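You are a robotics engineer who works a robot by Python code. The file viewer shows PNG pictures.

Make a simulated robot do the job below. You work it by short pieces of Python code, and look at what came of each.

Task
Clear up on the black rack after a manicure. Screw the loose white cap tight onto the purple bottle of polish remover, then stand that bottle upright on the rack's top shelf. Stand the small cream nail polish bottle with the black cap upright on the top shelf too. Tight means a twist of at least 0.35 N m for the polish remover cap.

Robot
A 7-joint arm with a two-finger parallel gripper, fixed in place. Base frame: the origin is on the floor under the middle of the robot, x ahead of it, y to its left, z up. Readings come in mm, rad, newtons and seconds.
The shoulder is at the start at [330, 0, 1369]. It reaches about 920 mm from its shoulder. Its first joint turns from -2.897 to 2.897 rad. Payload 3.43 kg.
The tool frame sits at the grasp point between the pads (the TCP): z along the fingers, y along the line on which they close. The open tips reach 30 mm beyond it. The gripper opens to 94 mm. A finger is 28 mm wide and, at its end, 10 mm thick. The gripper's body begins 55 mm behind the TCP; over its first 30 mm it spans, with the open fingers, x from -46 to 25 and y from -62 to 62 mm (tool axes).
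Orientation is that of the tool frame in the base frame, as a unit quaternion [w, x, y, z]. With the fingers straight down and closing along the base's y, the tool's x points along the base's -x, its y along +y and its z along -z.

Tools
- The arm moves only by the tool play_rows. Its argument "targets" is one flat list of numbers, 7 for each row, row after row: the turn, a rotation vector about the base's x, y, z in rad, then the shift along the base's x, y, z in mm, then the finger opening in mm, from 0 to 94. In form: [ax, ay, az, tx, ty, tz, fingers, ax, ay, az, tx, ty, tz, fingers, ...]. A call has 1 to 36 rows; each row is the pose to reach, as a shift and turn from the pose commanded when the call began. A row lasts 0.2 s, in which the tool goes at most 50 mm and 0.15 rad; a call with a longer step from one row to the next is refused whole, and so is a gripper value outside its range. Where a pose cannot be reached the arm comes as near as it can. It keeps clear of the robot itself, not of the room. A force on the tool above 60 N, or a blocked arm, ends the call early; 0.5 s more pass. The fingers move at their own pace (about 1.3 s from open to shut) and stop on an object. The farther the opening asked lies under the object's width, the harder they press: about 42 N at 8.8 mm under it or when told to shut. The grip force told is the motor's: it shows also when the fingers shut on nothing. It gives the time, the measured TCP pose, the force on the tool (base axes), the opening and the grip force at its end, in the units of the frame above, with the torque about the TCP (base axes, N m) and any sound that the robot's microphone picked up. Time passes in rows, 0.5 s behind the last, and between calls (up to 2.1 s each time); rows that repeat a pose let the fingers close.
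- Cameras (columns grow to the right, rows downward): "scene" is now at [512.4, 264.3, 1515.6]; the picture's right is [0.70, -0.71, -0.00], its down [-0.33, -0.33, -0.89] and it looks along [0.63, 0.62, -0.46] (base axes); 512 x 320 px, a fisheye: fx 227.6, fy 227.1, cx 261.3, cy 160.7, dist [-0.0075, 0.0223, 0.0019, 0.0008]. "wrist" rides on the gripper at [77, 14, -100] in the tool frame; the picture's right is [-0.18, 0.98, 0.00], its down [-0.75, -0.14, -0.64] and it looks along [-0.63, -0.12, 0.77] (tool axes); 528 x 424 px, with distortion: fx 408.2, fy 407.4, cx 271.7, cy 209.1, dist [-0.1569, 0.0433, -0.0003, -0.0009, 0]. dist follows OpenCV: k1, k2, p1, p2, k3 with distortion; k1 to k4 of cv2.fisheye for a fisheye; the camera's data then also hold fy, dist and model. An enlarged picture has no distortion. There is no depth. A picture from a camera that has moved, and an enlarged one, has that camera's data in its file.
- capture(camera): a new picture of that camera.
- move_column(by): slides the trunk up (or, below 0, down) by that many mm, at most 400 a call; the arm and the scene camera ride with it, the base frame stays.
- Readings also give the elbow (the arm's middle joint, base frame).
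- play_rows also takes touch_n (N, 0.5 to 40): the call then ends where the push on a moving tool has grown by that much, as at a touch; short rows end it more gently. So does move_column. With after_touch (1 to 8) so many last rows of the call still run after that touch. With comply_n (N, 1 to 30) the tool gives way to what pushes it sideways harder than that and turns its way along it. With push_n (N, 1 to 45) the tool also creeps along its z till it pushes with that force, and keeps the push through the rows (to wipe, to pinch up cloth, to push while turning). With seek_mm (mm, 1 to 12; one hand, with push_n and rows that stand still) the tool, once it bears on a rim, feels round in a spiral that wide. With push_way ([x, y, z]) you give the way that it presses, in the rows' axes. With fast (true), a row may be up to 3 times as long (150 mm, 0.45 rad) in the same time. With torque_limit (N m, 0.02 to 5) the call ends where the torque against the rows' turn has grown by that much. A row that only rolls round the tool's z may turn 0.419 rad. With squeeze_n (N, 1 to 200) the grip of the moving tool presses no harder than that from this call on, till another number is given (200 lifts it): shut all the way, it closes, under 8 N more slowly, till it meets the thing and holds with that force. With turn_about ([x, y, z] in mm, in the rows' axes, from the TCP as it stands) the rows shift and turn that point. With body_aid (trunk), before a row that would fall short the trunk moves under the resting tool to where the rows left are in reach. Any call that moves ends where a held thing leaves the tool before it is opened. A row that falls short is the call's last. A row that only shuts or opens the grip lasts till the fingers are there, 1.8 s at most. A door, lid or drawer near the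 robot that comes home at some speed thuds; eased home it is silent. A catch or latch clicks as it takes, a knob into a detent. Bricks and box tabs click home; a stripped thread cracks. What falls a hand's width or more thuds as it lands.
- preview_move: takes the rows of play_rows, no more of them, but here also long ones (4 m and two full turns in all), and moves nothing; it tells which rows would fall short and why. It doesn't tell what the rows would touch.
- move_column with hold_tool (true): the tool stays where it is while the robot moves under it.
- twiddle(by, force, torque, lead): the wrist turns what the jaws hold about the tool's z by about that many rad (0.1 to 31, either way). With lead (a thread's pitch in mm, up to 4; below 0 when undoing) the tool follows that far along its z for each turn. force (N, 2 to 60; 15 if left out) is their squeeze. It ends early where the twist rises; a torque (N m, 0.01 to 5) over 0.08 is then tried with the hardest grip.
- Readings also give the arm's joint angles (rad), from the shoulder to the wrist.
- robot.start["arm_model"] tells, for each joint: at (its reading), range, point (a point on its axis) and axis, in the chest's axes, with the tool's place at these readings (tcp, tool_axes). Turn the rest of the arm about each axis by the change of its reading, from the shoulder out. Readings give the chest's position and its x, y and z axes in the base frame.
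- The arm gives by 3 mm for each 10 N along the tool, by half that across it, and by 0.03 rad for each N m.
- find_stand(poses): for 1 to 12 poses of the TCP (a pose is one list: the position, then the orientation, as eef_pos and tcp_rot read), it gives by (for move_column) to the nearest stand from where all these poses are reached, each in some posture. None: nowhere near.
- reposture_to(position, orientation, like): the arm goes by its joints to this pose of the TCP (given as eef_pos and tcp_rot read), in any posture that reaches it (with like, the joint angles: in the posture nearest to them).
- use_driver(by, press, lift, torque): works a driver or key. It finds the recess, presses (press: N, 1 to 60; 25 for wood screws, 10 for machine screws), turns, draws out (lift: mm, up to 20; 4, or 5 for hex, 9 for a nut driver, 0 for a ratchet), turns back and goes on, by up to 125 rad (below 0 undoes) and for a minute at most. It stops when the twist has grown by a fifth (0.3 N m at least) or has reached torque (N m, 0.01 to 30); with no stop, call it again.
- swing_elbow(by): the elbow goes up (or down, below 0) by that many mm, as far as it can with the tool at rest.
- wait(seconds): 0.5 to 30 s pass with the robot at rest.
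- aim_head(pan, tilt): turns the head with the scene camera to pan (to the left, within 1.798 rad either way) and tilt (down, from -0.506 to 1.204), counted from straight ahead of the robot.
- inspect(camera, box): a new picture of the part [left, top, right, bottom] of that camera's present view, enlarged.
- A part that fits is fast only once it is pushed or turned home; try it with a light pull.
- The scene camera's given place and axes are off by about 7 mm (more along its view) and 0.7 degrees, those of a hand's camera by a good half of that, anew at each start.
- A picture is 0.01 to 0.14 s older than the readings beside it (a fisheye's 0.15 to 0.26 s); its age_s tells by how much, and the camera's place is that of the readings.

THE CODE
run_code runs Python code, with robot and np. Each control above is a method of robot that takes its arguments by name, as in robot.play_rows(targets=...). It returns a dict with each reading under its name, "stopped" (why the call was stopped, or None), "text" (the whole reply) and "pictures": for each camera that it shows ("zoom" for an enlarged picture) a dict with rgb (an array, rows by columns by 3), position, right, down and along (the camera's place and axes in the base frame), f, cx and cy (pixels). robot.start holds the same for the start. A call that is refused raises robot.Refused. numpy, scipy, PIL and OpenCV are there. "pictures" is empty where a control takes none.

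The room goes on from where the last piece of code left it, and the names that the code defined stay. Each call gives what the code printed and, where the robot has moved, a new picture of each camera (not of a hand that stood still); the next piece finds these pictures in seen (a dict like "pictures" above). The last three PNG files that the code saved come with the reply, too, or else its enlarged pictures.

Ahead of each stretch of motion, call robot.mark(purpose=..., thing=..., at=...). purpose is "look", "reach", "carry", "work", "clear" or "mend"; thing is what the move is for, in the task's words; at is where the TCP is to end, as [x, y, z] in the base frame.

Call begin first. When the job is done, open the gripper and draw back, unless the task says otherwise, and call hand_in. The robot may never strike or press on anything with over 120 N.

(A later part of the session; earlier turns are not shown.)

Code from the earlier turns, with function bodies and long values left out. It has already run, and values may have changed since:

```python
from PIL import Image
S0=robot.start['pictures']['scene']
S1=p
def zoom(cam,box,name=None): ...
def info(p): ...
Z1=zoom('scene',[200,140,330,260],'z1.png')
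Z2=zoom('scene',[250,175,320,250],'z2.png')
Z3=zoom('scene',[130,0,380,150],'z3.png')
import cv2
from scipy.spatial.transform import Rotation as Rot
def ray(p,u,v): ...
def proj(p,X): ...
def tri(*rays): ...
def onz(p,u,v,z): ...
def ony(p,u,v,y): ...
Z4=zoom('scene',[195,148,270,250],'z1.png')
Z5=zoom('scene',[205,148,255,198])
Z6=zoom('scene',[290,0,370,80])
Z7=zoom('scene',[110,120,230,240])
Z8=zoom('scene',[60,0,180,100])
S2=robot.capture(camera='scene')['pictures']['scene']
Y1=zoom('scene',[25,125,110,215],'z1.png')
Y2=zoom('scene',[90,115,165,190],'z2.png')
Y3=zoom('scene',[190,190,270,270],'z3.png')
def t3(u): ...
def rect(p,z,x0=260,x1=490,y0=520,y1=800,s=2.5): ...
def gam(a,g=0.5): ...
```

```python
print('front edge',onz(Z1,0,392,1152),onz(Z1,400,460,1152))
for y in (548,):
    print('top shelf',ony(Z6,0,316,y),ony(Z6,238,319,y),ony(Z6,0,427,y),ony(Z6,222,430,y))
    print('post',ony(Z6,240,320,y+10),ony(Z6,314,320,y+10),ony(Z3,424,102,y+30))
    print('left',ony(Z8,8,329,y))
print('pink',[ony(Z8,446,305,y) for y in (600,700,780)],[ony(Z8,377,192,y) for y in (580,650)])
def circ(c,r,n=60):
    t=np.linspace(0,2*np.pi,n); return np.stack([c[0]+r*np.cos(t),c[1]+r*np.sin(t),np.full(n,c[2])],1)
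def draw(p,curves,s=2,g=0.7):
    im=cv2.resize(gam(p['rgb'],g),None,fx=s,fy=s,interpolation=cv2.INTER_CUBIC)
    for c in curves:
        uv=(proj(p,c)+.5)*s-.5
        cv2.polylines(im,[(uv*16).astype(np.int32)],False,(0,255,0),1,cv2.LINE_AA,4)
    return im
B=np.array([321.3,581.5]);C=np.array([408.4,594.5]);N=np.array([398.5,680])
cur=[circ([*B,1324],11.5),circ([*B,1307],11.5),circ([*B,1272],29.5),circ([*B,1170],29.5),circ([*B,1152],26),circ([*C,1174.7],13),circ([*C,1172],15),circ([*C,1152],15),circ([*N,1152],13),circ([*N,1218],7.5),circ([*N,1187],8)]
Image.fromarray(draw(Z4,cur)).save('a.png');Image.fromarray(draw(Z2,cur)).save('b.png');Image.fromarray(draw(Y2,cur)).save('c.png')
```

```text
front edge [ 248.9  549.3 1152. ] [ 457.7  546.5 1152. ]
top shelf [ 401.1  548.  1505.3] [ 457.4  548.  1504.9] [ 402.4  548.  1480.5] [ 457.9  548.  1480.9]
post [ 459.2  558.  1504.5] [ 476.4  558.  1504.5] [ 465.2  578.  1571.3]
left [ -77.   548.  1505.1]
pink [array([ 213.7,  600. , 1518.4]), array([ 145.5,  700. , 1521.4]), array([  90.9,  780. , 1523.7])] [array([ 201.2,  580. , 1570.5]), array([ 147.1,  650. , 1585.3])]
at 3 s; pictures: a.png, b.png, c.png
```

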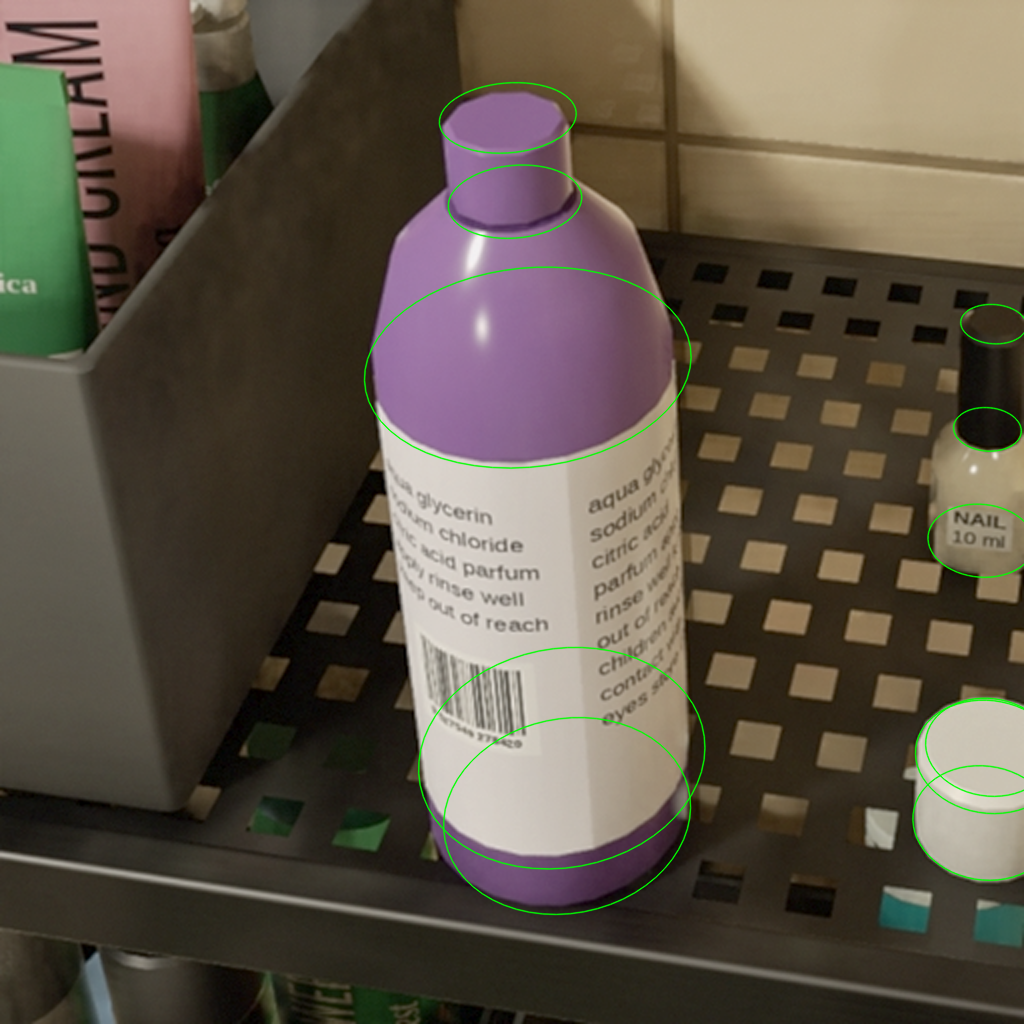

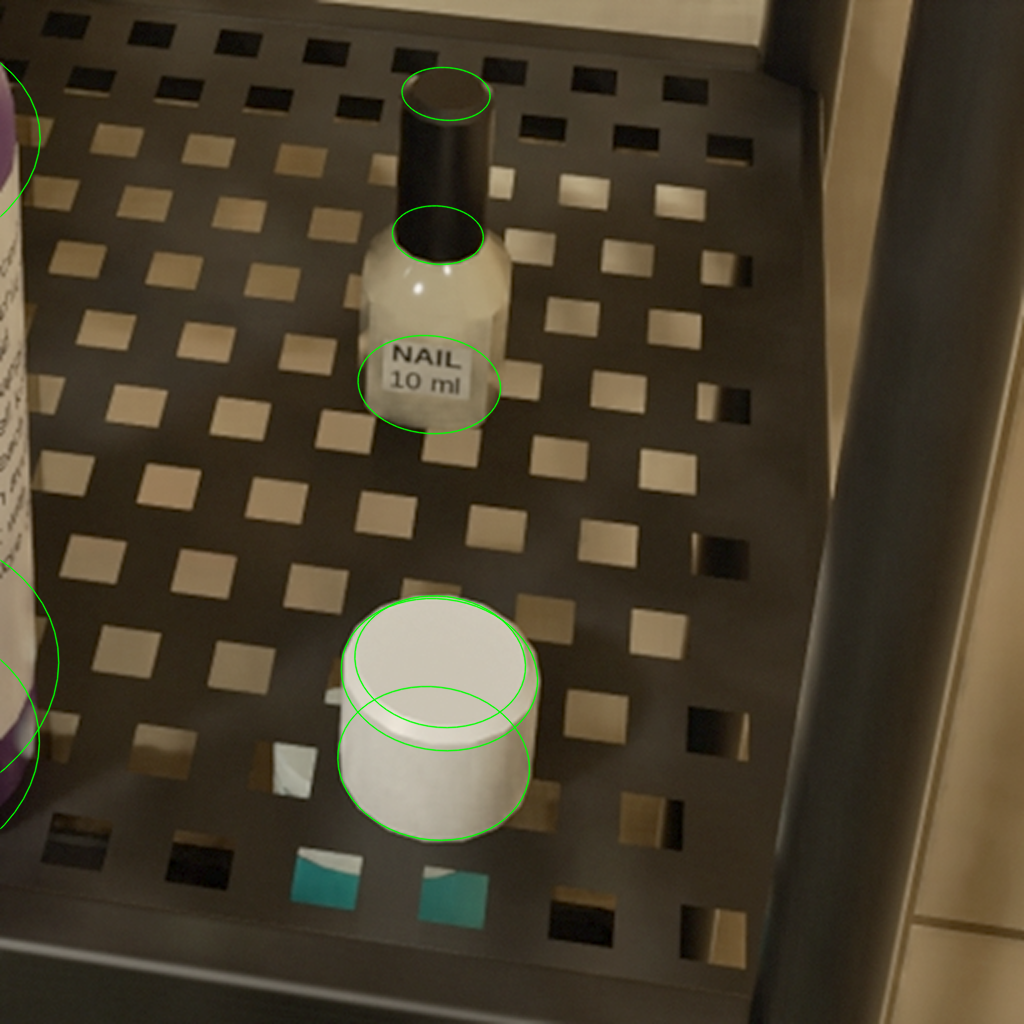

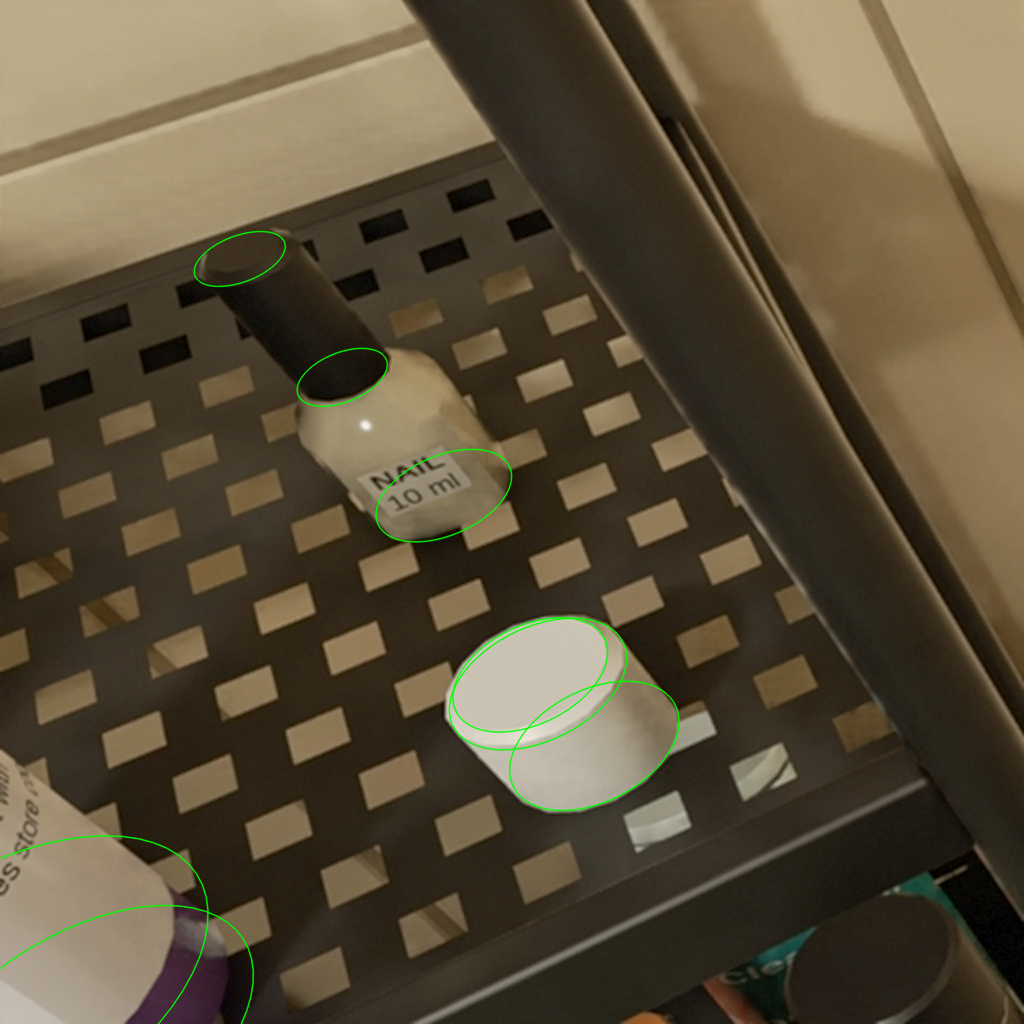

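```python
AM=robot.start['arm_model']
q0=np.array(AM['at']);PT=np.array(AM['point']);AX=np.array(AM['axis']);AX/=np.linalg.norm(AX,axis=1)[:,None];RG=np.array(AM['range'])
T0=np.array(AM['tcp']);R0=np.array(AM['tool_axes']).T
CH=np.array([329.8,0.5,1369.3])
def fk(q,ch=None):
    ch=CH if ch is None else ch
    R=np.eye(3);t=np.zeros(3);pts=[];axs=[]
    for i in range(7):
        pts.append(R@PT[i]+t+ch);axs.append(R@AX[i])
        Ri=Rot.from_rotvec(AX[i]*(q[i]-q0[i])).as_matrix()
        t=R@(PT[i]-Ri@PT[i])+t;R=R@Ri
    return R@T0+t+ch,R@R0,np.array(pts),np.array(axs)
def ik(p,R,q,it=60,ch=None):
    q=np.array(q,float)
    for _ in range(it):
        pp,RR,pts,axs=fk(q,ch)
        e=np.r_[(p-pp)/300,Rot.from_matrix(R@RR.T).as_rotvec()]
        if np.linalg.norm(e)<1e-4:break
        J=np.vstack([np.cross(axs,pp-pts).T/300,axs.T])
        dq=J.T@np.linalg.solve(J@J.T+1e-3*np.eye(6),e)
        dq*=min(1,0.3/np.abs(dq).max())
        q=np.clip(q+dq,RG[:,0],RG[:,1])
    return q,np.linalg.norm(e)
def ori(phi,th,flip=False):
    phi,th=np.radians([phi,th])
    z=np.array([np.cos(phi)*np.cos(th),np.sin(phi)*np.cos(th),-np.sin(th)])
    x=np.array([np.cos(phi)*np.sin(th),np.sin(phi)*np.sin(th),np.cos(th)])
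    if flip:x=-x
    return np.stack([x,np.cross(z,x),z],1)
def quat(R):
    x,y,z,w=Rot.from_matrix(R).as_quat();return [float(w),float(x),float(y),float(z)]
def Rq(q): return Rot.from_quat([q[1],q[2],q[3],q[0]]).as_matrix()
np.set_printoptions(suppress=True,precision=2,linewidth=160)
rng=np.random.default_rng(0)
for flip in (False,True):
    sols=[]
    for k in range(150):
        q,e=ik(np.array([400,490,1215.]),ori(90,15,flip),rng.uniform(RG[:,0],RG[:,1]))
        if e<1e-3: sols.append(q)
    sols.sort(key=lambda q:np.linalg.norm(q-q0))
    print(flip,len(sols))
    for q in sols[:40:2]: print(q,fk(q)[2][3].round(),round(np.linalg.norm(q-q0),2))
```

```text
False 53
[ 0.79 -0.28 -2.25  2.46  0.03 -1.34  2.9 ] [ 262.  110. 1019.] 3.64
[ 0.99 -0.2  -2.49  2.46  0.03 -1.32  3.  ] [ 292.  100. 1012.] 3.73
[ 0.61 -1.15 -1.63  2.44 -0.06 -1.53  1.95] [  73.  226. 1221.] 3.92
[ 0.61 -1.15 -1.63  2.44 -0.06 -1.53  1.95] [  73.  226. 1221.] 3.92
[-0.52  2.01 -2.47  2.37 -0.42 -1.19 -0.67] [ 621.  194. 1500.] 4.25
[-0.27  1.6  -2.17  2.38 -0.35 -1.1  -1.22] [ 679.  131. 1361.] 4.36
[-0.14  1.12 -1.95  2.41 -0.22 -1.08 -1.83] [ 650.   79. 1195.] 4.67
[-0.1   0.88 -1.85  2.42 -0.15 -1.1  -2.13] [ 603.   65. 1125.] 4.87
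[-2.42  1.55  1.7   2.42 -0.15 -1.56  1.5 ] [  76.  274. 1356.] 4.98
[-2.33  1.75  1.82  2.41 -0.21 -1.56  1.26] [ 104.  292. 1428.] 5.02
[-2.26  1.87  1.91  2.4  -0.24 -1.55  1.11] [ 130.  300. 1467.] 5.05
[-2.19  1.97  1.99  2.4  -0.27 -1.54  0.99] [ 156.  304. 1498.] 5.08
[-2.    2.14  2.2   2.39 -0.32 -1.5   0.73] [ 221.  308. 1551.] 5.16
[-0.34  0.27 -1.32  2.45 -0.01 -1.22 -2.87] [ 418.   71. 1014.] 5.52
[-0.11  0.79 -1.36  2.38 -2.79  1.11  0.57] [ 593.   66. 1114.] 6.12
[-0.2   0.41 -1.09  2.37 -2.72  1.17  0.12] [ 485.   66. 1037.] 6.27
[-0.33  0.29 -0.9   2.36 -2.71  1.2  -0.02] [ 443.   71. 1021.] 6.37
[ 2.55 -0.19  2.12  2.45  0.   -1.24 -2.98] [ 385.   77. 1009.] 6.49
[ 1.2  -0.18 -2.28  2.36 -2.7   1.29 -0.41] [ 323.   95. 1009.] 6.64
[ 1.33 -0.17 -2.42  2.36 -2.7   1.29 -0.38] [ 332.   93. 1008.] 6.66
True 68
[-0.1   0.87 -1.84  2.42 -0.15 -1.1   1.  ] [ 601.   65. 1123.] 3.15
[-0.17  1.29 -2.02  2.4  -0.27 -1.08  1.52] [ 670.   94. 1250.] 3.17
[-0.11  0.64 -1.73  2.43 -0.09 -1.14  0.72] [ 541.   60. 1068.] 3.21
[-0.23  1.49 -2.11  2.39 -0.32 -1.09  1.77] [ 681.  116. 1319.] 3.25
[-0.2   0.38 -1.51  2.45 -0.03 -1.19  0.41] [ 458.   65. 1026.] 3.36
[-0.25  0.33 -1.44  2.45 -0.02 -1.2   0.35] [ 442.   67. 1020.] 3.39
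[-0.34  1.74 -2.26  2.37 -0.38 -1.13  2.11] [ 668.  151. 1410.] 3.4
[-0.48  1.96 -2.42  2.37 -0.42 -1.17  2.4 ] [ 633.  185. 1483.] 3.6
[-0.6   2.08 -2.56  2.36 -0.43 -1.21  2.59] [ 598.  208. 1524.] 3.77
[-0.89  0.15 -0.7   2.45  0.01 -1.26  0.09] [ 364.   81. 1007.] 3.8
[ 1.06 -0.19 -2.57  2.46  0.03 -1.31 -0.12] [ 298.   98. 1011.] 3.91
[ 0.61 -0.48 -1.98  2.46  0.03 -1.39 -0.47] [ 198.  135. 1048.] 4.05
[ 0.57 -0.81 -1.78  2.45 -0.   -1.47 -0.83] [ 118.  180. 1120.] 4.41
[-1.75  0.15  0.21  2.46  0.02 -1.29 -0.04] [ 321.   91. 1008.] 4.48
[-1.79  0.15  0.25  2.46  0.02 -1.29 -0.05] [ 319.   92. 1008.] 4.51
[ 0.59 -1.05 -1.67  2.44 -0.04 -1.51 -1.08] [  82.  213. 1189.] 4.69
[-2.09  0.19  0.58  2.46  0.03 -1.31 -0.12] [ 298.   98. 1011.] 4.81
[ 0.61 -1.15 -1.63  2.44 -0.06 -1.53 -1.19] [  73.  226. 1221.] 4.82
[ 2.46 -0.17  2.22  2.45  0.01 -1.25  0.14] [ 377.   78. 1008.] 4.83
[ 2.13 -0.14  2.57  2.45  0.01 -1.27  0.07] [ 357.   82. 1007.] 4.98
at 3 s; pictures: none, as the robot has not moved
```

```python
def tcp_for(c,phi,th,off,flip=False):
    R=ori(phi,th,flip);h=np.array([np.cos(np.radians(phi)),np.sin(np.radians(phi)),0])
    return np.array(c,float)-off*h,R
for flip,seed in ((False,[0.6,-0.8,-1.8,2.45,0,-1.45,2.3]),(True,[-0.2,0.38,-1.51,2.45,0,-1.19,0.41])):
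    q=np.array(seed)
    print('flip',flip)
    for nm,c,phi,th in [('pre',[408,520,1200],90,10),('cap',[408,594,1174],90,10),('up',[390,570,1350],100,10),('b135',[321,582,1330],135,10),('b112',[321,582,1330],112,10),('b90',[321,582,1330],90,10),('b68',[321,582,1330],68,10),('b45',[321,582,1330],45,10),('b30',[321,582,1330],30,10),('out',[321,500,1350],60,10),('outup',[321,500,1530],60,10),('outup',[321,500,1700],60,10),('top',[300,630,1685],70,10),('mid',[321,500,1500],70,10),('mid',[340,500,1300],70,10),('nail',[398,680,1208],75,10),('mid',[340,500,1300],70,10),('mid',[340,500,1560],70,10),('nailtop',[390,620,1562],75,10)]:
        p,R=tcp_for(c,phi,th,16,flip);q,e=ik(p,R,q)
        print(nm,q,round(e,3),fk(q)[2][3].round(),fk(q)[2][5].round())
        if nm=='pre':qpre=q
    for s in np.linspace(0,1,11):
        p,R,pts,_=fk(q0+(qpre-q0)*s);print(round(s,1),p.round(),pts[3].round(),pts[5].round(),R[:,2])
```

```text
flip False
pre [ 0.54 -0.77 -1.69  2.41  0.15 -1.34  2.29] 0.0 [ 126.  167. 1105.] [ 408.  302. 1236.]
cap [ 0.66 -0.8  -1.76  2.15  0.15 -1.17  2.24] 0.0 [ 138.  195. 1116.] [ 408.  376. 1210.]
up [ 0.92 -1.05 -2.18  2.27 -0.02 -1.71  2.33] 0.0 [ 153.  284. 1204.] [ 428.  355. 1386.]
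b135 [ 1.16 -0.92 -2.29  2.11  0.66 -2.01  2.45] 0.001 [ 232.  296. 1164.] [ 475.  428. 1366.]
b112 [ 0.98 -0.81 -2.36  2.27  0.24 -1.69  2.55] 0.0 [ 190.  253. 1134.] [ 403.  380. 1366.]
b90 [ 0.77 -0.77 -2.39  2.24 -0.27 -1.35  2.74] 0.0 [ 148.  212. 1122.] [ 321.  364. 1366.]
b68 [ 0.52 -0.9  -2.22  2.04 -0.87 -0.97  3.  ] 0.0 [  81.  178. 1156.] [ 239.  380. 1366.]
b45 [ 0.51 -0.94 -2.18  1.75 -1.57 -0.9   3.  ] 0.67 [  73.  181. 1168.] [ 167.  428. 1366.]
b30 [ 0.8  -0.83 -2.57  1.55 -1.63 -1.32  3.  ] 0.949 [ 138.  227. 1144.] [ 144.  474. 1363.]
out [ 0.28 -1.01 -2.09  2.2  -1.14 -0.9   3.  ] 0.0 [  28.  122. 1187.] [ 212.  311. 1386.]
outup [ 0.65 -1.15 -2.57  2.03 -1.24 -1.31  2.9 ] 0.23 [  61.  228. 1247.] [ 212.  330. 1523.]
outup [ 0.78 -1.15 -2.57  1.85 -1.37 -1.48  2.71] 1.074 [  93.  262. 1247.] [ 220.  389. 1525.]
top [ 0.92 -1.15 -2.57  1.62 -1.05 -1.46  2.88] 1.117 [ 132.  292. 1247.] [ 251.  475. 1497.]
mid [ 0.66 -1.15 -2.57  2.17 -1.01 -1.41  2.73] 0.14 [  64.  232. 1247.] [ 248.  306. 1512.]
mid [ 0.42 -0.65 -2.21  2.35 -0.76 -1.14  3.  ] 0.0 [ 121.  127. 1088.] [ 265.  295. 1336.]
nail [ 0.84 -0.72 -2.23  1.77 -0.41 -0.77  2.92] 0.0 [ 177.  214. 1105.] [ 342.  470. 1244.]
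mid [ 0.42 -0.66 -2.2   2.35 -0.76 -1.14  2.99] 0.0 [ 118.  127. 1090.] [ 265.  295. 1336.]
mid [ 0.77 -1.15 -2.57  2.11 -1.03 -1.52  2.65] 0.482 [  91.  260. 1247.] [ 274.  329. 1515.]
nailtop [ 1.05 -1.15 -2.57  1.84 -0.69 -1.47  2.77] 0.521 [ 173.  316. 1247.] [ 352.  434. 1502.]
0.0 [ 600.   38. 1351.] [ 529. -291. 1490.] [ 600.   38. 1556.] [-0.  0. -1.]
0.1 [ 638.   62. 1318.] [ 556. -295. 1393.] [ 637.   14. 1518.] [ 0.    0.24 -0.97]
0.2 [ 666.   96. 1280.] [ 567. -277. 1294.] [ 667.    5. 1464.] [-0.01  0.44 -0.9 ]
0.3 [ 681.  138. 1238.] [ 562. -237. 1201.] [ 685.   14. 1402.] [-0.02  0.61 -0.8 ]
0.4 [ 681.  189. 1197.] [ 537. -182. 1119.] [ 687.   39. 1337.] [-0.03  0.73 -0.68]
0.5 [ 665.  247. 1162.] [ 494. -116. 1056.] [ 671.   78. 1277.] [-0.03  0.83 -0.56]
0.6 [ 632.  309. 1136.] [ 434.  -46. 1015.] [ 639.  126. 1230.] [-0.03  0.89 -0.46]
0.7 [ 584.  370. 1125.] [361.  23. 999.] [ 591.  178. 1200.] [-0.03  0.93 -0.36]
0.8 [ 527.  425. 1132.] [ 281.   84. 1009.] [ 532.  229. 1190.] [-0.02  0.96 -0.28]
0.9 [ 466.  471. 1158.] [ 201.  133. 1046.] [ 469.  271. 1203.] [-0.01  0.98 -0.22]
1.0 [ 408.  504. 1200.] [ 126.  167. 1105.] [ 408.  302. 1236.] [ 0.    0.98 -0.17]
flip True
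pre [-0.11  0.29 -1.56  2.37 -0.05 -1.    0.33] 0.0 [ 430.   49. 1014.] [ 408.  302. 1235.]
cap [-0.39  0.42 -1.37  2.09 -0.11 -0.84  0.51] 0.0 [ 462.   94. 1034.] [ 408.  376. 1209.]
up [-0.5   0.86 -1.17  2.34  0.33 -1.17  0.62] 0.0 [ 569.  169. 1139.] [ 428.  355. 1385.]
b135 [-0.4   1.08 -1.25  2.17  1.21 -0.69  0.08] 0.0 [ 623.  162. 1206.] [ 475.  428. 1365.]
b112 [-0.53  0.88 -1.25  2.3   0.42 -1.01  0.58] 0.0 [ 566.  180. 1144.] [ 403.  380. 1365.]
b90 [-0.75  0.83 -1.25  2.28 -0.08 -1.37  0.83] 0.0 [ 512.  219. 1129.] [ 321.  364. 1365.]
b68 [-0.98  0.89 -1.23  2.12 -0.39 -1.73  1.  ] 0.0 [ 464.  266. 1145.] [ 239.  380. 1365.]
b45 [-1.23  0.94 -1.12  1.84 -0.62 -2.01  1.08] 0.0 [ 401.  303. 1164.] [ 167.  428. 1366.]
b30 [-1.5   0.88 -0.78  1.57 -0.94 -2.01  1.01] 0.0 [ 326.  305. 1155.] [ 132.  473. 1365.]
out [-1.33  0.67 -0.85  2.25 -0.76 -1.87  0.63] 0.0 [ 361.  250. 1095.] [ 212.  311. 1385.]
outup [-1.7   1.12 -0.38  2.07 -0.76 -2.01  0.23] 0.0 [ 271.  345. 1240.] [ 212.  311. 1565.]
outup [-1.79  1.58 -0.27  1.68 -0.71 -2.01  0.13] 0.0 [ 241.  361. 1408.] [ 212.  311. 1735.]
top [-1.78  1.54 -0.19  1.43 -0.51 -1.69  0.26] 0.0 [ 246.  363. 1393.] [ 225.  425. 1720.]
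mid [-1.79  1.01 -0.22  2.22 -0.67 -1.92  0.1 ] 0.0 [ 249.  325. 1204.] [ 246.  295. 1535.]
mid [-1.74  0.35 -0.23  2.36 -0.71 -1.46  0.35] 0.0 [ 294.  158. 1034.] [ 265.  295. 1335.]
nail [-1.57  0.45 -0.13  1.76 -0.46 -0.9   0.43] 0.0 [ 325.  196. 1052.] [ 342.  470. 1243.]
mid [-1.74  0.35 -0.23  2.36 -0.71 -1.46  0.35] 0.0 [ 294.  158. 1034.] [ 265.  295. 1335.]
mid [-1.75  1.19 -0.2   2.13 -0.6  -1.99  0.06] 0.0 [ 258.  352. 1267.] [ 265.  295. 1595.]
nailtop [-1.65  1.2  -0.07  1.85 -0.35 -1.68  0.1 ] 0.0 [ 300.  358. 1268.] [ 334.  410. 1597.]
0.0 [ 600.   38. 1351.] [ 529. -291. 1490.] [ 600.   38. 1556.] [-0.  0. -1.]
0.1 [ 640.   86. 1338.] [ 571. -276. 1432.] [ 625.   46. 1538.] [ 0.07  0.2  -0.98]
0.2 [ 670.  141. 1325.] [ 606. -249. 1373.] [ 647.   63. 1513.] [ 0.11  0.38 -0.92]
0.3 [ 689.  198. 1310.] [ 631. -212. 1313.] [ 662.   88. 1480.] [ 0.13  0.54 -0.83]
0.4 [ 694.  258. 1293.] [ 643. -167. 1255.] [ 666.  121. 1443.] [ 0.13  0.67 -0.73]
0.5 [ 684.  317. 1274.] [ 640. -118. 1200.] [ 658.  159. 1402.] [ 0.12  0.77 -0.63]
0.6 [ 658.  373. 1254.] [ 622.  -70. 1149.] [ 636.  199. 1361.] [ 0.11  0.85 -0.52]
0.7 [ 616.  422. 1235.] [ 590.  -25. 1104.] [ 598.  238. 1322.] [ 0.09  0.9  -0.42]
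0.8 [ 559.  463. 1218.] [ 545.   11. 1066.] [ 546.  270. 1286.] [ 0.06  0.94 -0.33]
0.9 [ 488.  491. 1206.] [ 491.   37. 1035.] [ 481.  293. 1257.] [ 0.03  0.97 -0.25]
1.0 [ 408.  504. 1200.] [ 430.   49. 1014.] [ 408.  302. 1235.] [ 0.    0.98 -0.17]
at 3 s; pictures: none, as the robot has not moved
```

```python
robot.mark(purpose="look",thing="free room round the arm",at=[600.5,38.3,1349.8])
r=robot.aim_head(pan=-1.05,tilt=0.4)
S3=robot.capture(camera='scene')['pictures']['scene']; info(S3)
Image.fromarray(gam(S3['rgb'],0.7)).resize((1536,960),Image.LANCZOS).save('a.png')
```

```text
{'position': array([ 492.2,  108.2, 1523.8]), 'right': array([-0.87, -0.5 ,  0.  ]), 'down': array([-0.19,  0.34, -0.92]), 'along': array([ 0.46, -0.8 , -0.39]), 'f': 227.6, 'cx': 261.3, 'cy': 160.7, 'fy': 227.1, 'dist': array([-0.01,  0.02,  0.  ,  0.  ]), 'model': 'fisheye', 'age_s': 0.236, 'rgb': (320, 512, 3)}
at 6 s; pictures: scene, wrist, a.png
```

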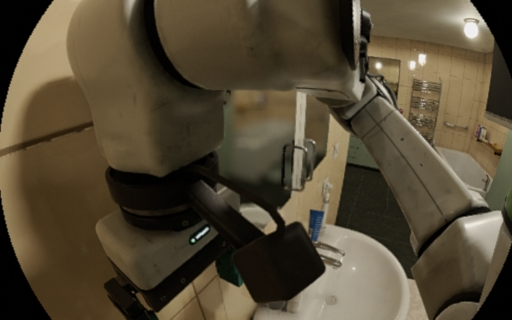

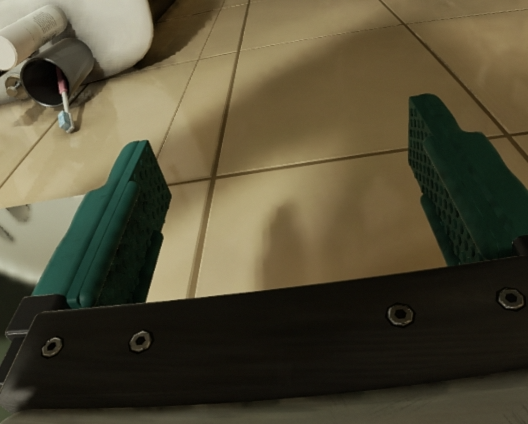

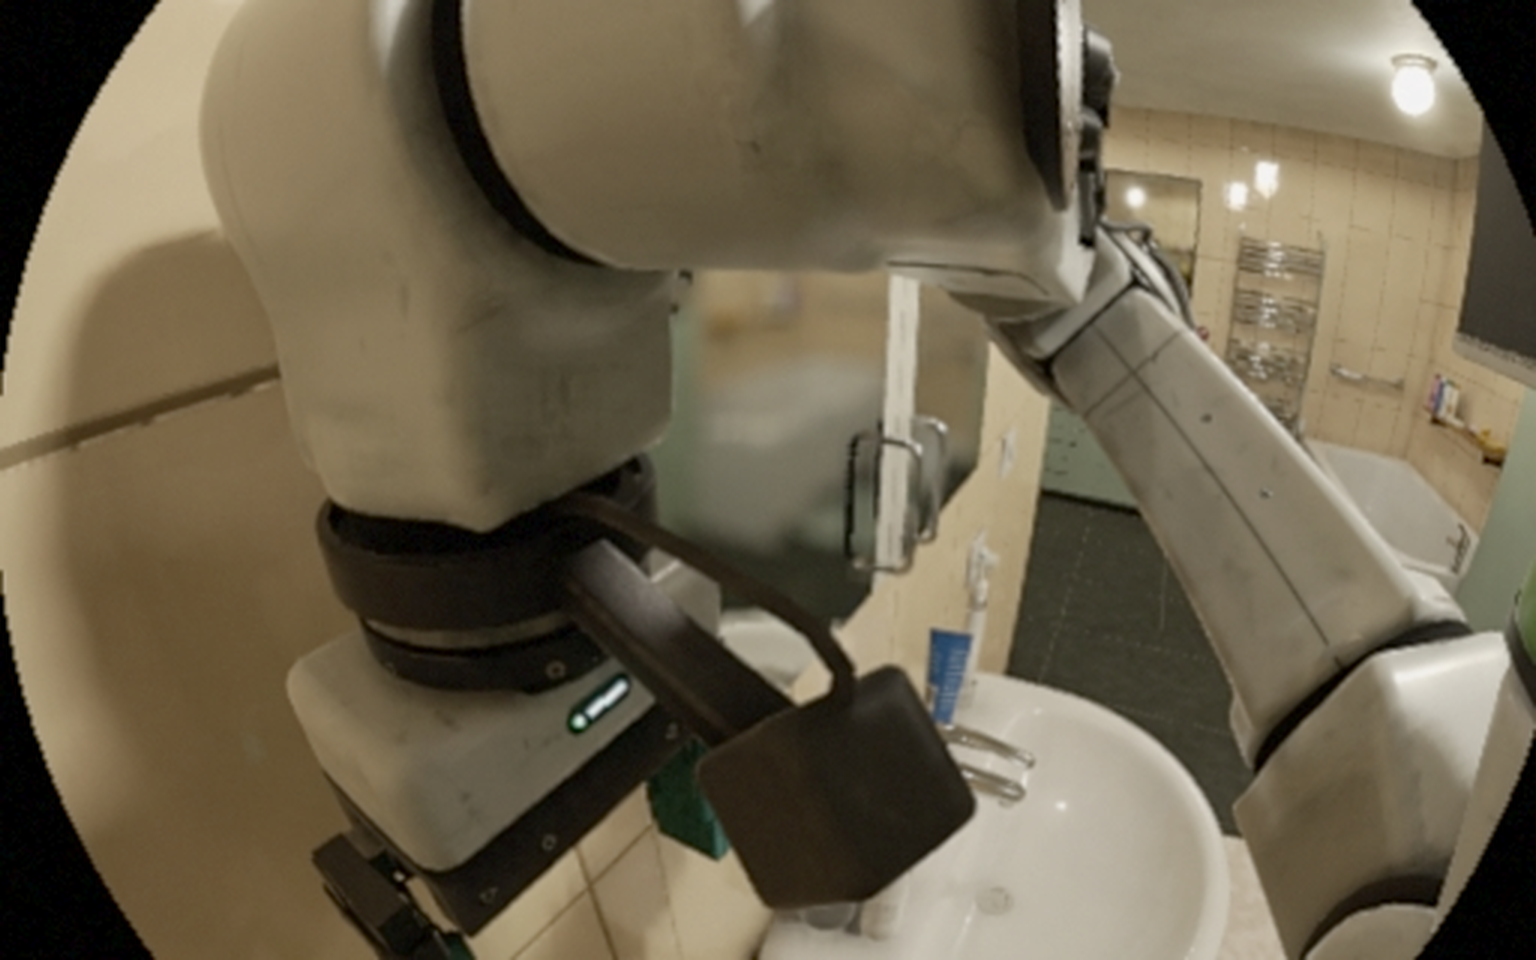

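```python
X1=zoom('scene',[210,80,350,220],'z1.png'); X2=zoom('scene',[240,170,420,319],'z2.png'); X3=zoom('scene',[310,60,420,170],'z3.png')
def onx(p,u,v,x):
    o,d=ray(p,u,v); return (o+d*(x-o[0])/d[0]).round(1)
for nm,u,v in [('door edge bottom',890,570),('far corner',975,470),('near mirror bottom',850,622),('left',720,605),('tube top',950,630),('brush top',985,550),('tap',1030,760),('sink far',985,675)]:
    print(nm,[onx(S3,t3(u),t3(v),x) for x in (692,650,600)])
print('sink front',[onz(S3,t3(1228),t3(880),z) for z in (850,)], onz(S3,t3(985),t3(675),850))
W0=robot.start['pictures']['wrist']
print('sink wall corner',onx(W0,152,45,692),onx(W0,95,82,692),'brush',[onz(W0,66,122,z) for z in (950,1000,1050)])
# arm radii
def dist_ray(p,u,v,X):
    o,d=ray(p,u,v);return round(float(np.linalg.norm(np.cross(np.array(X)-o,d))),1)
pts=fk(q0)[2]
print(pts); print(proj(S3,pts)*3)
print('wrist r',dist_ray(S3,t3(200),t3(130),pts[5]),'elbow r',dist_ray(S3,t3(1150),t3(230),pts[3]),dist_ray(S3,t3(1000),t3(340),pts[3]),dist_ray(S3,t3(1190),t3(300),pts[3]))
print('cam', proj(S3,W0['position'])*3, [dist_ray(S3,t3(u),t3(v),W0['position']) for u,v in [(698,765),(768,908),(870,898),(976,808),(900,668)]])
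```

```text
door edge bottom [array([ 692. , -448.6, 1184.2]), array([ 650. , -331.6, 1255.5]), array([ 600. , -192.2, 1340.5])]
far corner [array([ 692. , -772.3, 1179.5]), array([ 650. , -587.2, 1251.9]), array([ 600. , -366.9, 1338. ])]
near mirror bottom [array([ 692. , -355.5, 1177.7]), array([ 650. , -258. , 1250.5]), array([ 600. , -142. , 1337.1])]
left [array([ 692. , -163.2, 1304.9]), array([ 650. , -106.2, 1350.9]), array([ 600. ,  -38.2, 1405.7])]
tube top [array([ 692. , -745.9,  924.8]), array([ 650. , -566.4, 1050.7]), array([ 600. , -352.6, 1200.6])]
brush top [array([ 692. , -925.7,  979. ]), array([ 650. , -708.4, 1093.5]), array([ 600. , -449.6, 1229.9])]
tap [array([  692. , -6447.2, -4719.4]), array([  650. , -5069.2, -3407. ]), array([  600. , -3428.7, -1844.7])]
sink far [array([  692. , -1181.7,   519.7]), array([ 650. , -910.6,  730.8]), array([ 600. , -587.8,  982.1])]
sink front [array([ 219.3, -479.8,  850. ])] [ 626.3 -757.4  850. ]
sink wall corner [ 692.  -182.9  772.3] [ 692.  -238.6  901.6] brush [array([ 722.9, -280.8,  950. ]), array([ 702.8, -247.5, 1000. ]), array([ 682.7, -214.3, 1050. ])]
[[ 329.6    0.5 1469.6]
 [ 329.6    0.5 1369.6]
 [ 382.8  -92.8 1398.7]
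 [ 529.2 -290.7 1489.6]
 [ 550.5 -187.8 1527.7]
 [ 600.    37.9 1556.3]
 [ 600.    38.  1486.3]]
[[1816.01  721.04]
 [1542.01 1015.7 ]
 [1379.81  691.61]
 [1080.13  286.86]
 [1013.57  211.13]
 [ 447.75   54.06]
 [ 475.45  429.36]]
wrist r 44.1 elbow r 52.5 56.6 62.8
cam [[800.04 793.16]] [14.7, 16.7, 17.5, 23.9, 22.3]
at 6 s; pictures: z1.png, z2.png, z3.png
```

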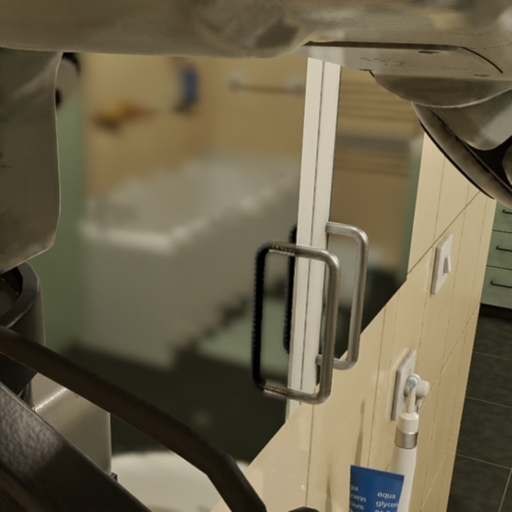

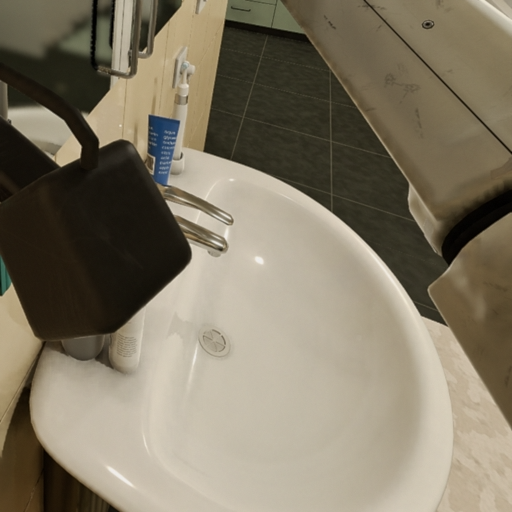

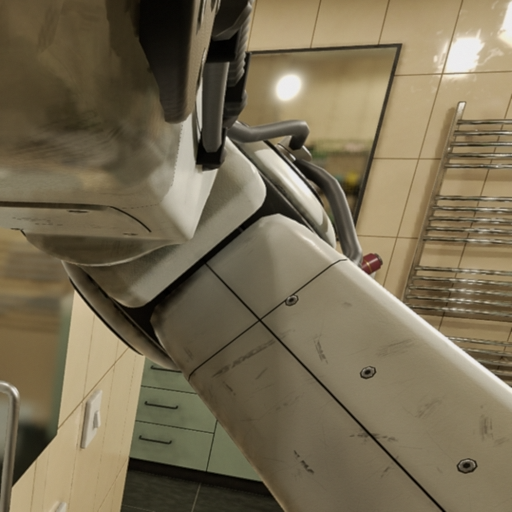

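```python
F1=zoom('wrist',[20,125,210,315],'z1.png'); F2=zoom('wrist',[345,85,527,267],'z2.png')
Rs=Rq(robot.start['tcp_rot']);ps=np.array(robot.start['eef_pos'])
def tool_ony(p,u,v,y,Rt,pt):
    o,d=ray(p,u,v);o=Rt.T@(o-pt);d=Rt.T@d;return (o+d*(y-o[1])/d[1]).round(1)
print([tool_ony(W0,u,v,-47,Rs,ps) for u,v in [(148,140),(172,193),(162,232),(92,306)]])
print([tool_ony(W0,u,v,47,Rs,ps) for u,v in [(410,96),(408,160),(422,194),(446,264)]])
from scipy.optimize import minimize
HP=np.array([[x,y,z] for x in(-14,14) for y in(-57,57) for z in(30,)]+[[x,y,z] for x in(-46,25) for y in(-65,65) for z in(-55,-100)]+[[100,14,-110],[85,14,-85]],float)
def seg_d(P,a,b):
    ab=b-a;t=np.clip((P-a)@ab/(ab@ab),0,1);return np.linalg.norm(P-a-t[:,None]*ab,axis=1)
def clear(q):
    p,R,pts,_=fk(q)
    H=p+HP@R.T
    arm=np.array([pts[3],(pts[3]+pts[5])/2,pts[5],pts[6]]);ra=np.array([65,50,58,45])
    P=np.vstack([H,arm]);r=np.r_[np.zeros(len(H)),ra]
    wall=(685-P[:,0]-r).min()
    head=(np.linalg.norm(P-[445,190,1530],axis=1)-r-85).min()
    sink=(np.maximum.reduce([560-P[:,0],P[:,1]+150,P[:,2]-1060])-r).min()
    body=(seg_d(np.vstack([H,arm[2:]]),np.array([330,0,1369.]),np.array([330,0,1600.]))-np.r_[np.zeros(len(H)),ra[2:]]-80).min()
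    upper=(seg_d(H,pts[1],pts[3])-55).min()
    back=(P[:,0]-r-190).min()
    rack=(540-P[:,1]-r).min()+30
    return np.array([wall,head,sink,body,upper,back,rack])
pG=np.array([405,503,1195.]);RGo=ori(90,20,True)
print(clear(q0))
qG,e=ik(pG,RGo,[-0.11,0.29,-1.56,2.37,-0.05,-1,0.33]);print(qG,e,fk(qG)[2][3],clear(qG))
```

```text
[array([ 10.7, -47. ,  33.7]), array([-16.5, -47. ,  35. ]), array([-17.6, -47. ,  12.1]), array([  4.9, -47. , -39.4])]
[array([18.4, 47. , 18.4]), array([-7.1, 47. , 19.7]), array([-8.7, 47. ,  1.9]), array([-13.8,  47. , -24.2])]
[ 27.    75.75 261.27  97.74 128.26 274.2  466.96]
[-0.24  0.43 -1.48  2.39  0.02 -1.24  0.44] 1.4784702201957543e-06 [ 473.17   74.39 1033.49] [146.83 150.77 159.39 197.76 257.72 150.    34.02]
at 6 s; pictures: z1.png, z2.png
```

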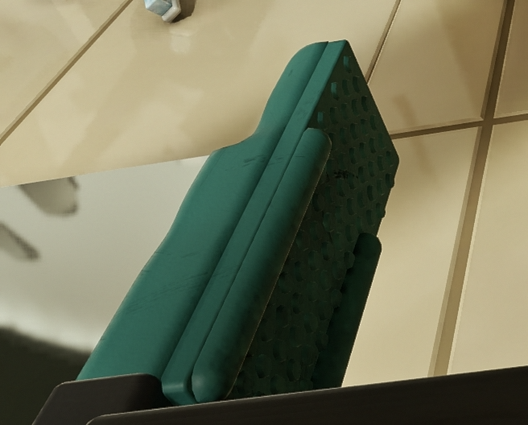

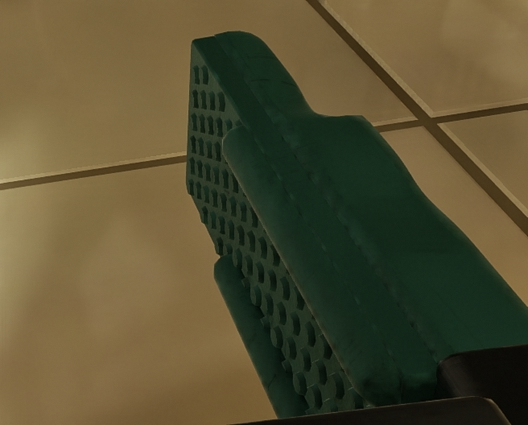

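```python
import time
def path_eval(qs,n=14):
    C=[];dev=[];sink=[];L=0
    for a,b in zip(qs[:-1],qs[1:]):
        Q=[a+(b-a)*s for s in np.linspace(0,1,n)]
        P=np.array([fk(q)[0] for q in Q]);C+=[clear(q) for q in Q[1:]]
        dev.append(seg_d(P,P[0],P[-1]).max());sink.append(min(P[0,2],P[-1,2])-P[:,2].min());L+=np.linalg.norm(np.diff(P,axis=0),axis=1).sum()
    return np.array(C),np.array(dev),np.array(sink),L
fam=[]
for seed in ([-0.2,0.38,-1.51,2.45,0,-1.19,0.41],[-0.9,0.15,-0.7,2.45,0,-1.26,0.09],[0.6,-0.45,-2,2.45,0,-1.39,-0.45],[1,-0.2,-2.5,2.45,0,-1.3,-0.1],[-0.11,0.64,-1.73,2.43,-0.09,-1.14,0.72]):
    q,e=ik(pG,RGo,seed)
    if e<1e-3:fam.append(q)
res=[];t0=time.time()
for qg in fam:
    def cost(v):
        C,dev,sk,L=path_eval([q0,v,qg],8)
        return (np.maximum(0,27-C)**2).sum()/20+(np.maximum(0,dev-150)**2).sum()/50+(np.maximum(0,sk-30)**2).sum()/50+L/200+np.linalg.norm(v-q0)+np.linalg.norm(v-qg)
    v0=(q0+qg)/2;v0[0]=1.3
    o=minimize(cost,v0,method='L-BFGS-B',bounds=[(a+.08,b-.03) for a,b in RG],options=dict(maxiter=40))
    C,dev,sk,L=path_eval([q0,o.x,qg]);res.append((o.fun,o.x,qg))
    print(round(o.fun,2),o.x,qg,C.min(0),dev,sk,round(L),round(time.time()-t0))
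```

```text
136.7 [ 0.07  0.16 -0.92  2.54  2.83 -1.23  1.03] [-0.24  0.43 -1.48  2.39  0.02 -1.24  0.44] [ -5.49  27.02   3.19  88.37 102.38  53.85  31.49] [76.59 88.06] [34.07 20.9 ] 810 5
234.28 [ 2.29  0.26 -2.24  2.54  2.83 -1.93  2.92] [-0.89  0.19 -0.69  2.4   0.04 -1.32  0.1 ] [-16.06 108.82  52.57  27.61  24.17  20.87  34.02] [132.57 107.92] [63.82 61.69] 892 8
554.51 [ 0.26  0.51 -0.83  2.54  2.83 -1.42  1.17] [ 0.68 -0.49 -2.03  2.39 -0.   -1.44 -0.46] [ -5.75  26.34   8.39  82.79  94.69 -51.42  33.65] [56.86 53.71] [29.21 36.5 ] 722 12
137.45 [ 0.06  0.15 -0.88  2.54  2.83 -1.65  1.48] [ 1.03 -0.24 -2.51  2.39  0.03 -1.38 -0.17] [-5.27 55.    2.27 69.01 74.36 32.62 31.47] [72.61 97.97] [31.74 33.27] 819 17
151.83 [-0.02  0.13 -0.87  2.54  2.74 -1.26 -0.05] [-0.15  0.68 -1.7   2.39 -0.01 -1.18  0.73] [-9.26 19.71  5.21 72.75 89.26 50.13 31.22] [75.38 90.32] [32.02 26.35] 814 20
at 6 s; pictures: none, as the robot has not moved
```

```python
def clear(q):
    p,R,pts,axs=fk(q)
    H=p+HP@R.T
    arm=np.array([pts[3],(pts[3]+pts[5])/2,pts[5]+25*axs[5],pts[5]-25*axs[5],pts[6]]);ra=np.array([65,50,46,46,42])
    P=np.vstack([H,arm]);r=np.r_[np.zeros(len(H)),ra]
    wall=(690-P[:,0]-r).min()
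    head=(np.linalg.norm(P-[445,190,1530],axis=1)-r-85).min()
    sink=min((np.maximum.reduce([590-P[:,0],P[:,1]+170,P[:,2]-1050])-r).min(),(P[:,2]-r-870).min())
    body=(seg_d(np.vstack([H,arm[2:]]),np.array([330,0,1369.]),np.array([330,0,1600.]))-np.r_[np.zeros(len(H)),ra[2:]]-80).min()
    upper=(seg_d(H,pts[1],pts[3])-55).min()
    back=(np.maximum(P[:,0]-190,np.abs(P[:,1])-200)-r).min()
    rack=(540-P[:,1]-r).min()+30
    return np.array([wall,head,sink,body,upper,back,rack])
res=[];t0=time.time()
inits=[np.array([[1.5,1.2,-1.5,2.53,1.9,-1.3,1.3],[1.0,0.1,-1.6,2.53,1.2,-1.2,0.6]]),np.array([[1.2,1.0,-0.9,2.53,2.3,-1.5,1.3],[0.1,0.15,-0.9,2.53,1.5,-1.2,0.6]])]
for qg in (fam[0],fam[1],fam[3]):
  for v0 in inits:
    def cost(v):
        qs=[q0,v[:7],v[7:],qg]
        C,dev,sk,L=path_eval(qs,7)
        return (np.maximum(0,32-C)**2).sum()/20+(np.maximum(0,dev-150)**2).sum()/50+(np.maximum(0,sk-30)**2).sum()/50+L/200+np.linalg.norm(np.diff(qs,axis=0),axis=1).sum()
    o=minimize(cost,v0.ravel(),method='L-BFGS-B',bounds=[(a+.08,b-.03) for a,b in RG]*2,options=dict(maxiter=50))
    qs=[q0,o.x[:7],o.x[7:],qg]
    C,dev,sk,L=path_eval(qs);res.append((o.fun,qs))
    print(round(o.fun,2),qs[1],qs[2],qg,'\n   ',C.min(0),dev,sk,round(L),round(time.time()-t0))
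```

```text
20.64 [ 1.84 -0.11  0.11  2.54  2.83 -1.93  1.04] [ 1.27  0.24 -2.15  2.54  2.83 -0.33  0.93] [-0.24  0.43 -1.48  2.39  0.02 -1.24  0.44] 
    [17.5  28.27 61.75 32.41 51.36 32.26 33.28] [ 61.54 154.1   78.73] [ 0.    0.   29.71] 1229 9
10.97 [ 0.85  0.16  0.52  2.54  2.83 -1.84  1.21] [ 0.26 -0.22 -0.21  2.54  2.53 -1.46  0.78] [-0.24  0.43 -1.48  2.39  0.02 -1.24  0.44] 
    [25.07 73.67 23.78 42.85 67.45 32.82 34.02] [62.56 35.98 58.58] [ 0.    0.   17.96] 896 19
14.73 [ 1.36 -0.03  0.56  2.54  2.83 -1.92  1.31] [ 1.04 -0.02 -1.87  2.54  2.83 -1.34  0.55] [-0.89  0.19 -0.69  2.4   0.04 -1.32  0.1 ] 
    [23.74 29.98 62.63 41.93 66.18 37.98 31.3 ] [ 73.41 108.46  95.11] [ 0.    0.   31.63] 1198 25
11.04 [ 0.97  0.25  0.46  2.54  2.83 -1.76  1.19] [ 0.19 -0.21 -0.09  2.54  2.53 -1.42  0.73] [-0.89  0.19 -0.69  2.4   0.04 -1.32  0.1 ] 
    [24.84 75.45 41.74 43.16 73.2  35.85 34.02] [60.71 39.57 78.21] [ 0.    0.   32.62] 935 34
19.11 [ 2.65 -1.03  0.02  2.54  2.83 -1.93  1.22] [ 2.27  0.34 -2.37  2.54  2.83 -1.41  0.64] [ 1.03 -0.24 -2.51  2.39  0.03 -1.38 -0.17] 
    [12.31 86.36 61.   38.06 60.92 32.05 34.02] [ 80.91 112.34  59.95] [ 1.13  0.   28.49] 1132 41
10.95 [ 0.88  0.49  0.3   2.54  2.78 -1.85  1.17] [ 0.68 -0.27 -0.4   2.54  2.69 -1.45  0.58] [ 1.03 -0.24 -2.51  2.39  0.03 -1.38 -0.17] 
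    [24.71 72.07 22.13 47.73 71.61 32.62 34.02] [53.76 14.44 77.52] [0.   2.42 7.56] 833 50
at 6 s; pictures: none, as the robot has not moved
```

```python
res1=[]
for qg in (fam[0],fam[1],fam[3]):
    def cost(v):
        C,dev,sk,L=path_eval([q0,v,qg],10)
        return (np.maximum(0,30-C)**2).sum()/20+(np.maximum(0,dev-150)**2).sum()/50+(np.maximum(0,sk-35)**2).sum()/50+L/200+np.linalg.norm(v-q0)+np.linalg.norm(v-qg)
    o=minimize(cost,[0.6,0,0.3,2.53,2.7,-1.65,1.0],method='L-BFGS-B',bounds=[(a+.08,b-.03) for a,b in RG],options=dict(maxiter=80))
    C,dev,sk,L=path_eval([q0,o.x,qg],25);res1.append((o.fun,[q0,o.x,qg]))
    print(round(o.fun,2),o.x,qg,C.min(0),dev,sk,round(L))
def show(qs,n=8):
    for a,b in zip(qs[:-1],qs[1:]):
        for s in np.linspace(0,1,n)[1:]:
            q=a+(b-a)*s;p,R,pts,_=fk(q);print(p.round(),'el',pts[3].round(),'wr',pts[5].round(),'z',R[:,2],'x',R[:,0],clear(q).round())
        print()
show(min(res1,key=lambda r:r[0])[1]);show(res[1][1],5)
```

```text
147.62 [ 1.87 -1.07 -0.36  2.54  2.83 -1.93  1.01] [-0.24  0.43 -1.48  2.39  0.02 -1.24  0.44] [ 0.62 96.88 36.53 31.65 49.99 22.66 34.02] [ 45.63 184.14] [17.2  70.07] 864
198.34 [ 1.4  -0.52 -0.24  2.54  2.83 -1.47  1.04] [-0.89  0.19 -0.69  2.4   0.04 -1.32  0.1 ] [ 1.82 89.07 22.51 78.49 84.22 21.32 34.02] [ 23.32 194.16] [ 0.   61.38] 913
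98.9 [ 0.71 -0.26  0.46  2.54  2.83 -1.93  0.96] [ 1.03 -0.24 -2.51  2.39  0.03 -1.38 -0.17] [ 8.81 77.24 17.07 29.99 47.71 16.77 34.02] [ 44.04 180.33] [ 0.   42.62] 919
[ 582.   54. 1365.] el [ 550. -300. 1386.] wr [ 597.   -9. 1559.] z [-0.07  0.31 -0.95] x [-0.98 -0.19  0.01] [ 22.  78. 268.  80. 116. 295. 451.]
[ 567.   51. 1375.] el [ 554. -284. 1279.] wr [ 599.  -66. 1539.] z [-0.16  0.57 -0.8 ] x [-0.94 -0.33 -0.05] [ 20.  88. 164.  80. 104. 296. 454.]
[ 554.   36. 1373.] el [ 537. -244. 1179.] wr [ 601. -124. 1492.] z [-0.23  0.78 -0.58] x [-0.91 -0.38 -0.16] [ 19.  99.  64.  91.  92. 282. 477.]
[ 541.   16. 1356.] el [ 498. -186. 1094.] wr [ 594. -171. 1421.] z [-0.26  0.91 -0.32] x [-0.9  -0.35 -0.26] [ 26. 114.  27.  95.  82. 243. 510.]
[ 522.   -1. 1326.] el [ 438. -116. 1032.] wr [ 572. -200. 1334.] z [-0.25  0.97 -0.04] x [-0.92 -0.25 -0.32] [ 48. 142.  83.  75.  74. 183. 536.]
[ 493.  -10. 1288.] el [ 360.  -42. 1000.] wr [ 528. -208. 1246.] z [-0.17  0.96  0.2 ] x [-0.95 -0.1  -0.3 ] [ 92. 174.  65.  52.  68. 105. 536.]
[ 452.  -10. 1253.] el [ 272.   28. 1002.] wr [ 460. -198. 1172.] z [-0.04  0.92  0.39] x [-0.98  0.05 -0.22] [161. 203.  67.  30.  48.  17. 477.]

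[ 531.   47. 1227.] el [ 287.   39. 1001.] wr [ 537. -142. 1149.] z [-0.03  0.92  0.38] x [-0.98  0.04 -0.17] [ 86. 200.  40. 121.  90.  32. 466.]
[ 583.  134. 1199.] el [ 298.   53. 1002.] wr [ 592.  -62. 1139.] z [-0.04  0.96  0.29] x [-0.98  0.01 -0.18] [ 34. 212.  60. 181. 119.  43. 391.]
[ 601.  233. 1175.] el [ 305.   69. 1004.] wr [ 617.   31. 1145.] z [-0.08  0.99  0.14] x [-0.96 -0.04 -0.27] [ 10. 246.  69. 215. 154.  50. 298.]
[ 586.  329. 1157.] el [ 307.   85. 1007.] wr [ 610.  126. 1165.] z [-0.12  0.99 -0.04] x [-0.89 -0.12 -0.44] [ 17. 252.  72. 219. 186.  52. 208.]
[ 544.  410. 1152.] el [ 304.   98. 1011.] wr [ 570.  211. 1195.] z [-0.13  0.97 -0.21] x [-0.72 -0.24 -0.65] [ 54. 206.  76. 218. 210.  49. 124.]
[ 483.  469. 1164.] el [ 297.  109. 1014.] wr [ 499.  276. 1231.] z [-0.08  0.94 -0.32] x [-0.41 -0.33 -0.85] [121. 173.  79. 213. 227.  42.  64.]
[ 405.  503. 1195.] el [ 288.  114. 1017.] wr [ 405.  310. 1265.] z [-0.    0.94 -0.34] x [ 0.   -0.34 -0.94] [214. 163.  82. 205. 239.  33.  34.]

[ 571.   49. 1388.] el [ 546. -302. 1344.] wr [ 584.  -47. 1569.] z [-0.06  0.47 -0.88] x [-0.98 -0.22 -0.04] [ 36.  76. 229.  68. 112. 287. 455.]
[ 546.   13. 1403.] el [ 527. -266. 1199.] wr [ 568. -154. 1519.] z [-0.11  0.82 -0.57] x [-0.94 -0.26 -0.2 ] [ 51.  91.  84.  78.  95. 269. 500.]
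[ 518.  -36. 1376.] el [ 469. -186. 1079.] wr [ 532. -238. 1409.] z [-0.07  0.98 -0.16] x [-0.94 -0.12 -0.31] [ 87. 138.  56.  74.  81. 214. 568.]
[ 472.  -67. 1321.] el [ 375.  -80. 1008.] wr [ 456. -267. 1280.] z [0.08 0.98 0.2 ] x [-0.95  0.14 -0.28] [159. 196.  73.  43.  67. 120. 585.]

[ 501.  -20. 1320.] el [ 366.  -47. 1002.] wr [ 527. -212. 1252.] z [-0.13  0.93  0.33] x [-0.96 -0.04 -0.26] [ 93. 169.  67.  61.  75. 111. 542.]
[ 516.   37. 1318.] el [348. -18. 998.] wr [ 576. -134. 1222.] z [-0.29  0.84  0.46] x [-0.95 -0.2  -0.23] [ 47. 139.  63.  81.  80.  93. 476.]
[ 513.  101. 1315.] el [321.   5. 997.] wr [ 595.  -43. 1195.] z [-0.4   0.7   0.59] x [-0.91 -0.35 -0.2 ] [ 32. 108.  62.  98.  86.  66. 408.]
[ 489.  166. 1314.] el [ 288.   20. 1000.] wr [ 581.   51. 1171.] z [-0.45  0.56  0.69] x [-0.86 -0.48 -0.17] [ 52.  83.  65. 107.  92.  33. 342.]

[ 500.  306. 1262.] el [343.  18. 997.] wr [ 600.  143. 1188.] z [-0.49  0.79  0.36] x [-0.87 -0.46 -0.18] [ 30. 152.  62. 184. 151.  88. 211.]
[ 482.  409. 1206.] el [ 393.   28. 1003.] wr [ 575.  227. 1217.] z [-0.45  0.89 -0.06] x [-0.81 -0.44 -0.4 ] [ 50. 190.  68. 217. 208. 138. 120.]
[ 455.  473. 1177.] el [ 437.   48. 1016.] wr [ 507.  288. 1248.] z [-0.26  0.9  -0.35] x [-0.53 -0.43 -0.73] [113. 164.  81. 216. 243. 182.  64.]
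[ 405.  503. 1195.] el [ 473.   74. 1034.] wr [ 405.  310. 1265.] z [ 0.    0.94 -0.34] x [-0.   -0.34 -0.94] [152. 153.  99. 205. 258. 146.  34.]
at 6 s; pictures: none, as the robot has not moved
```

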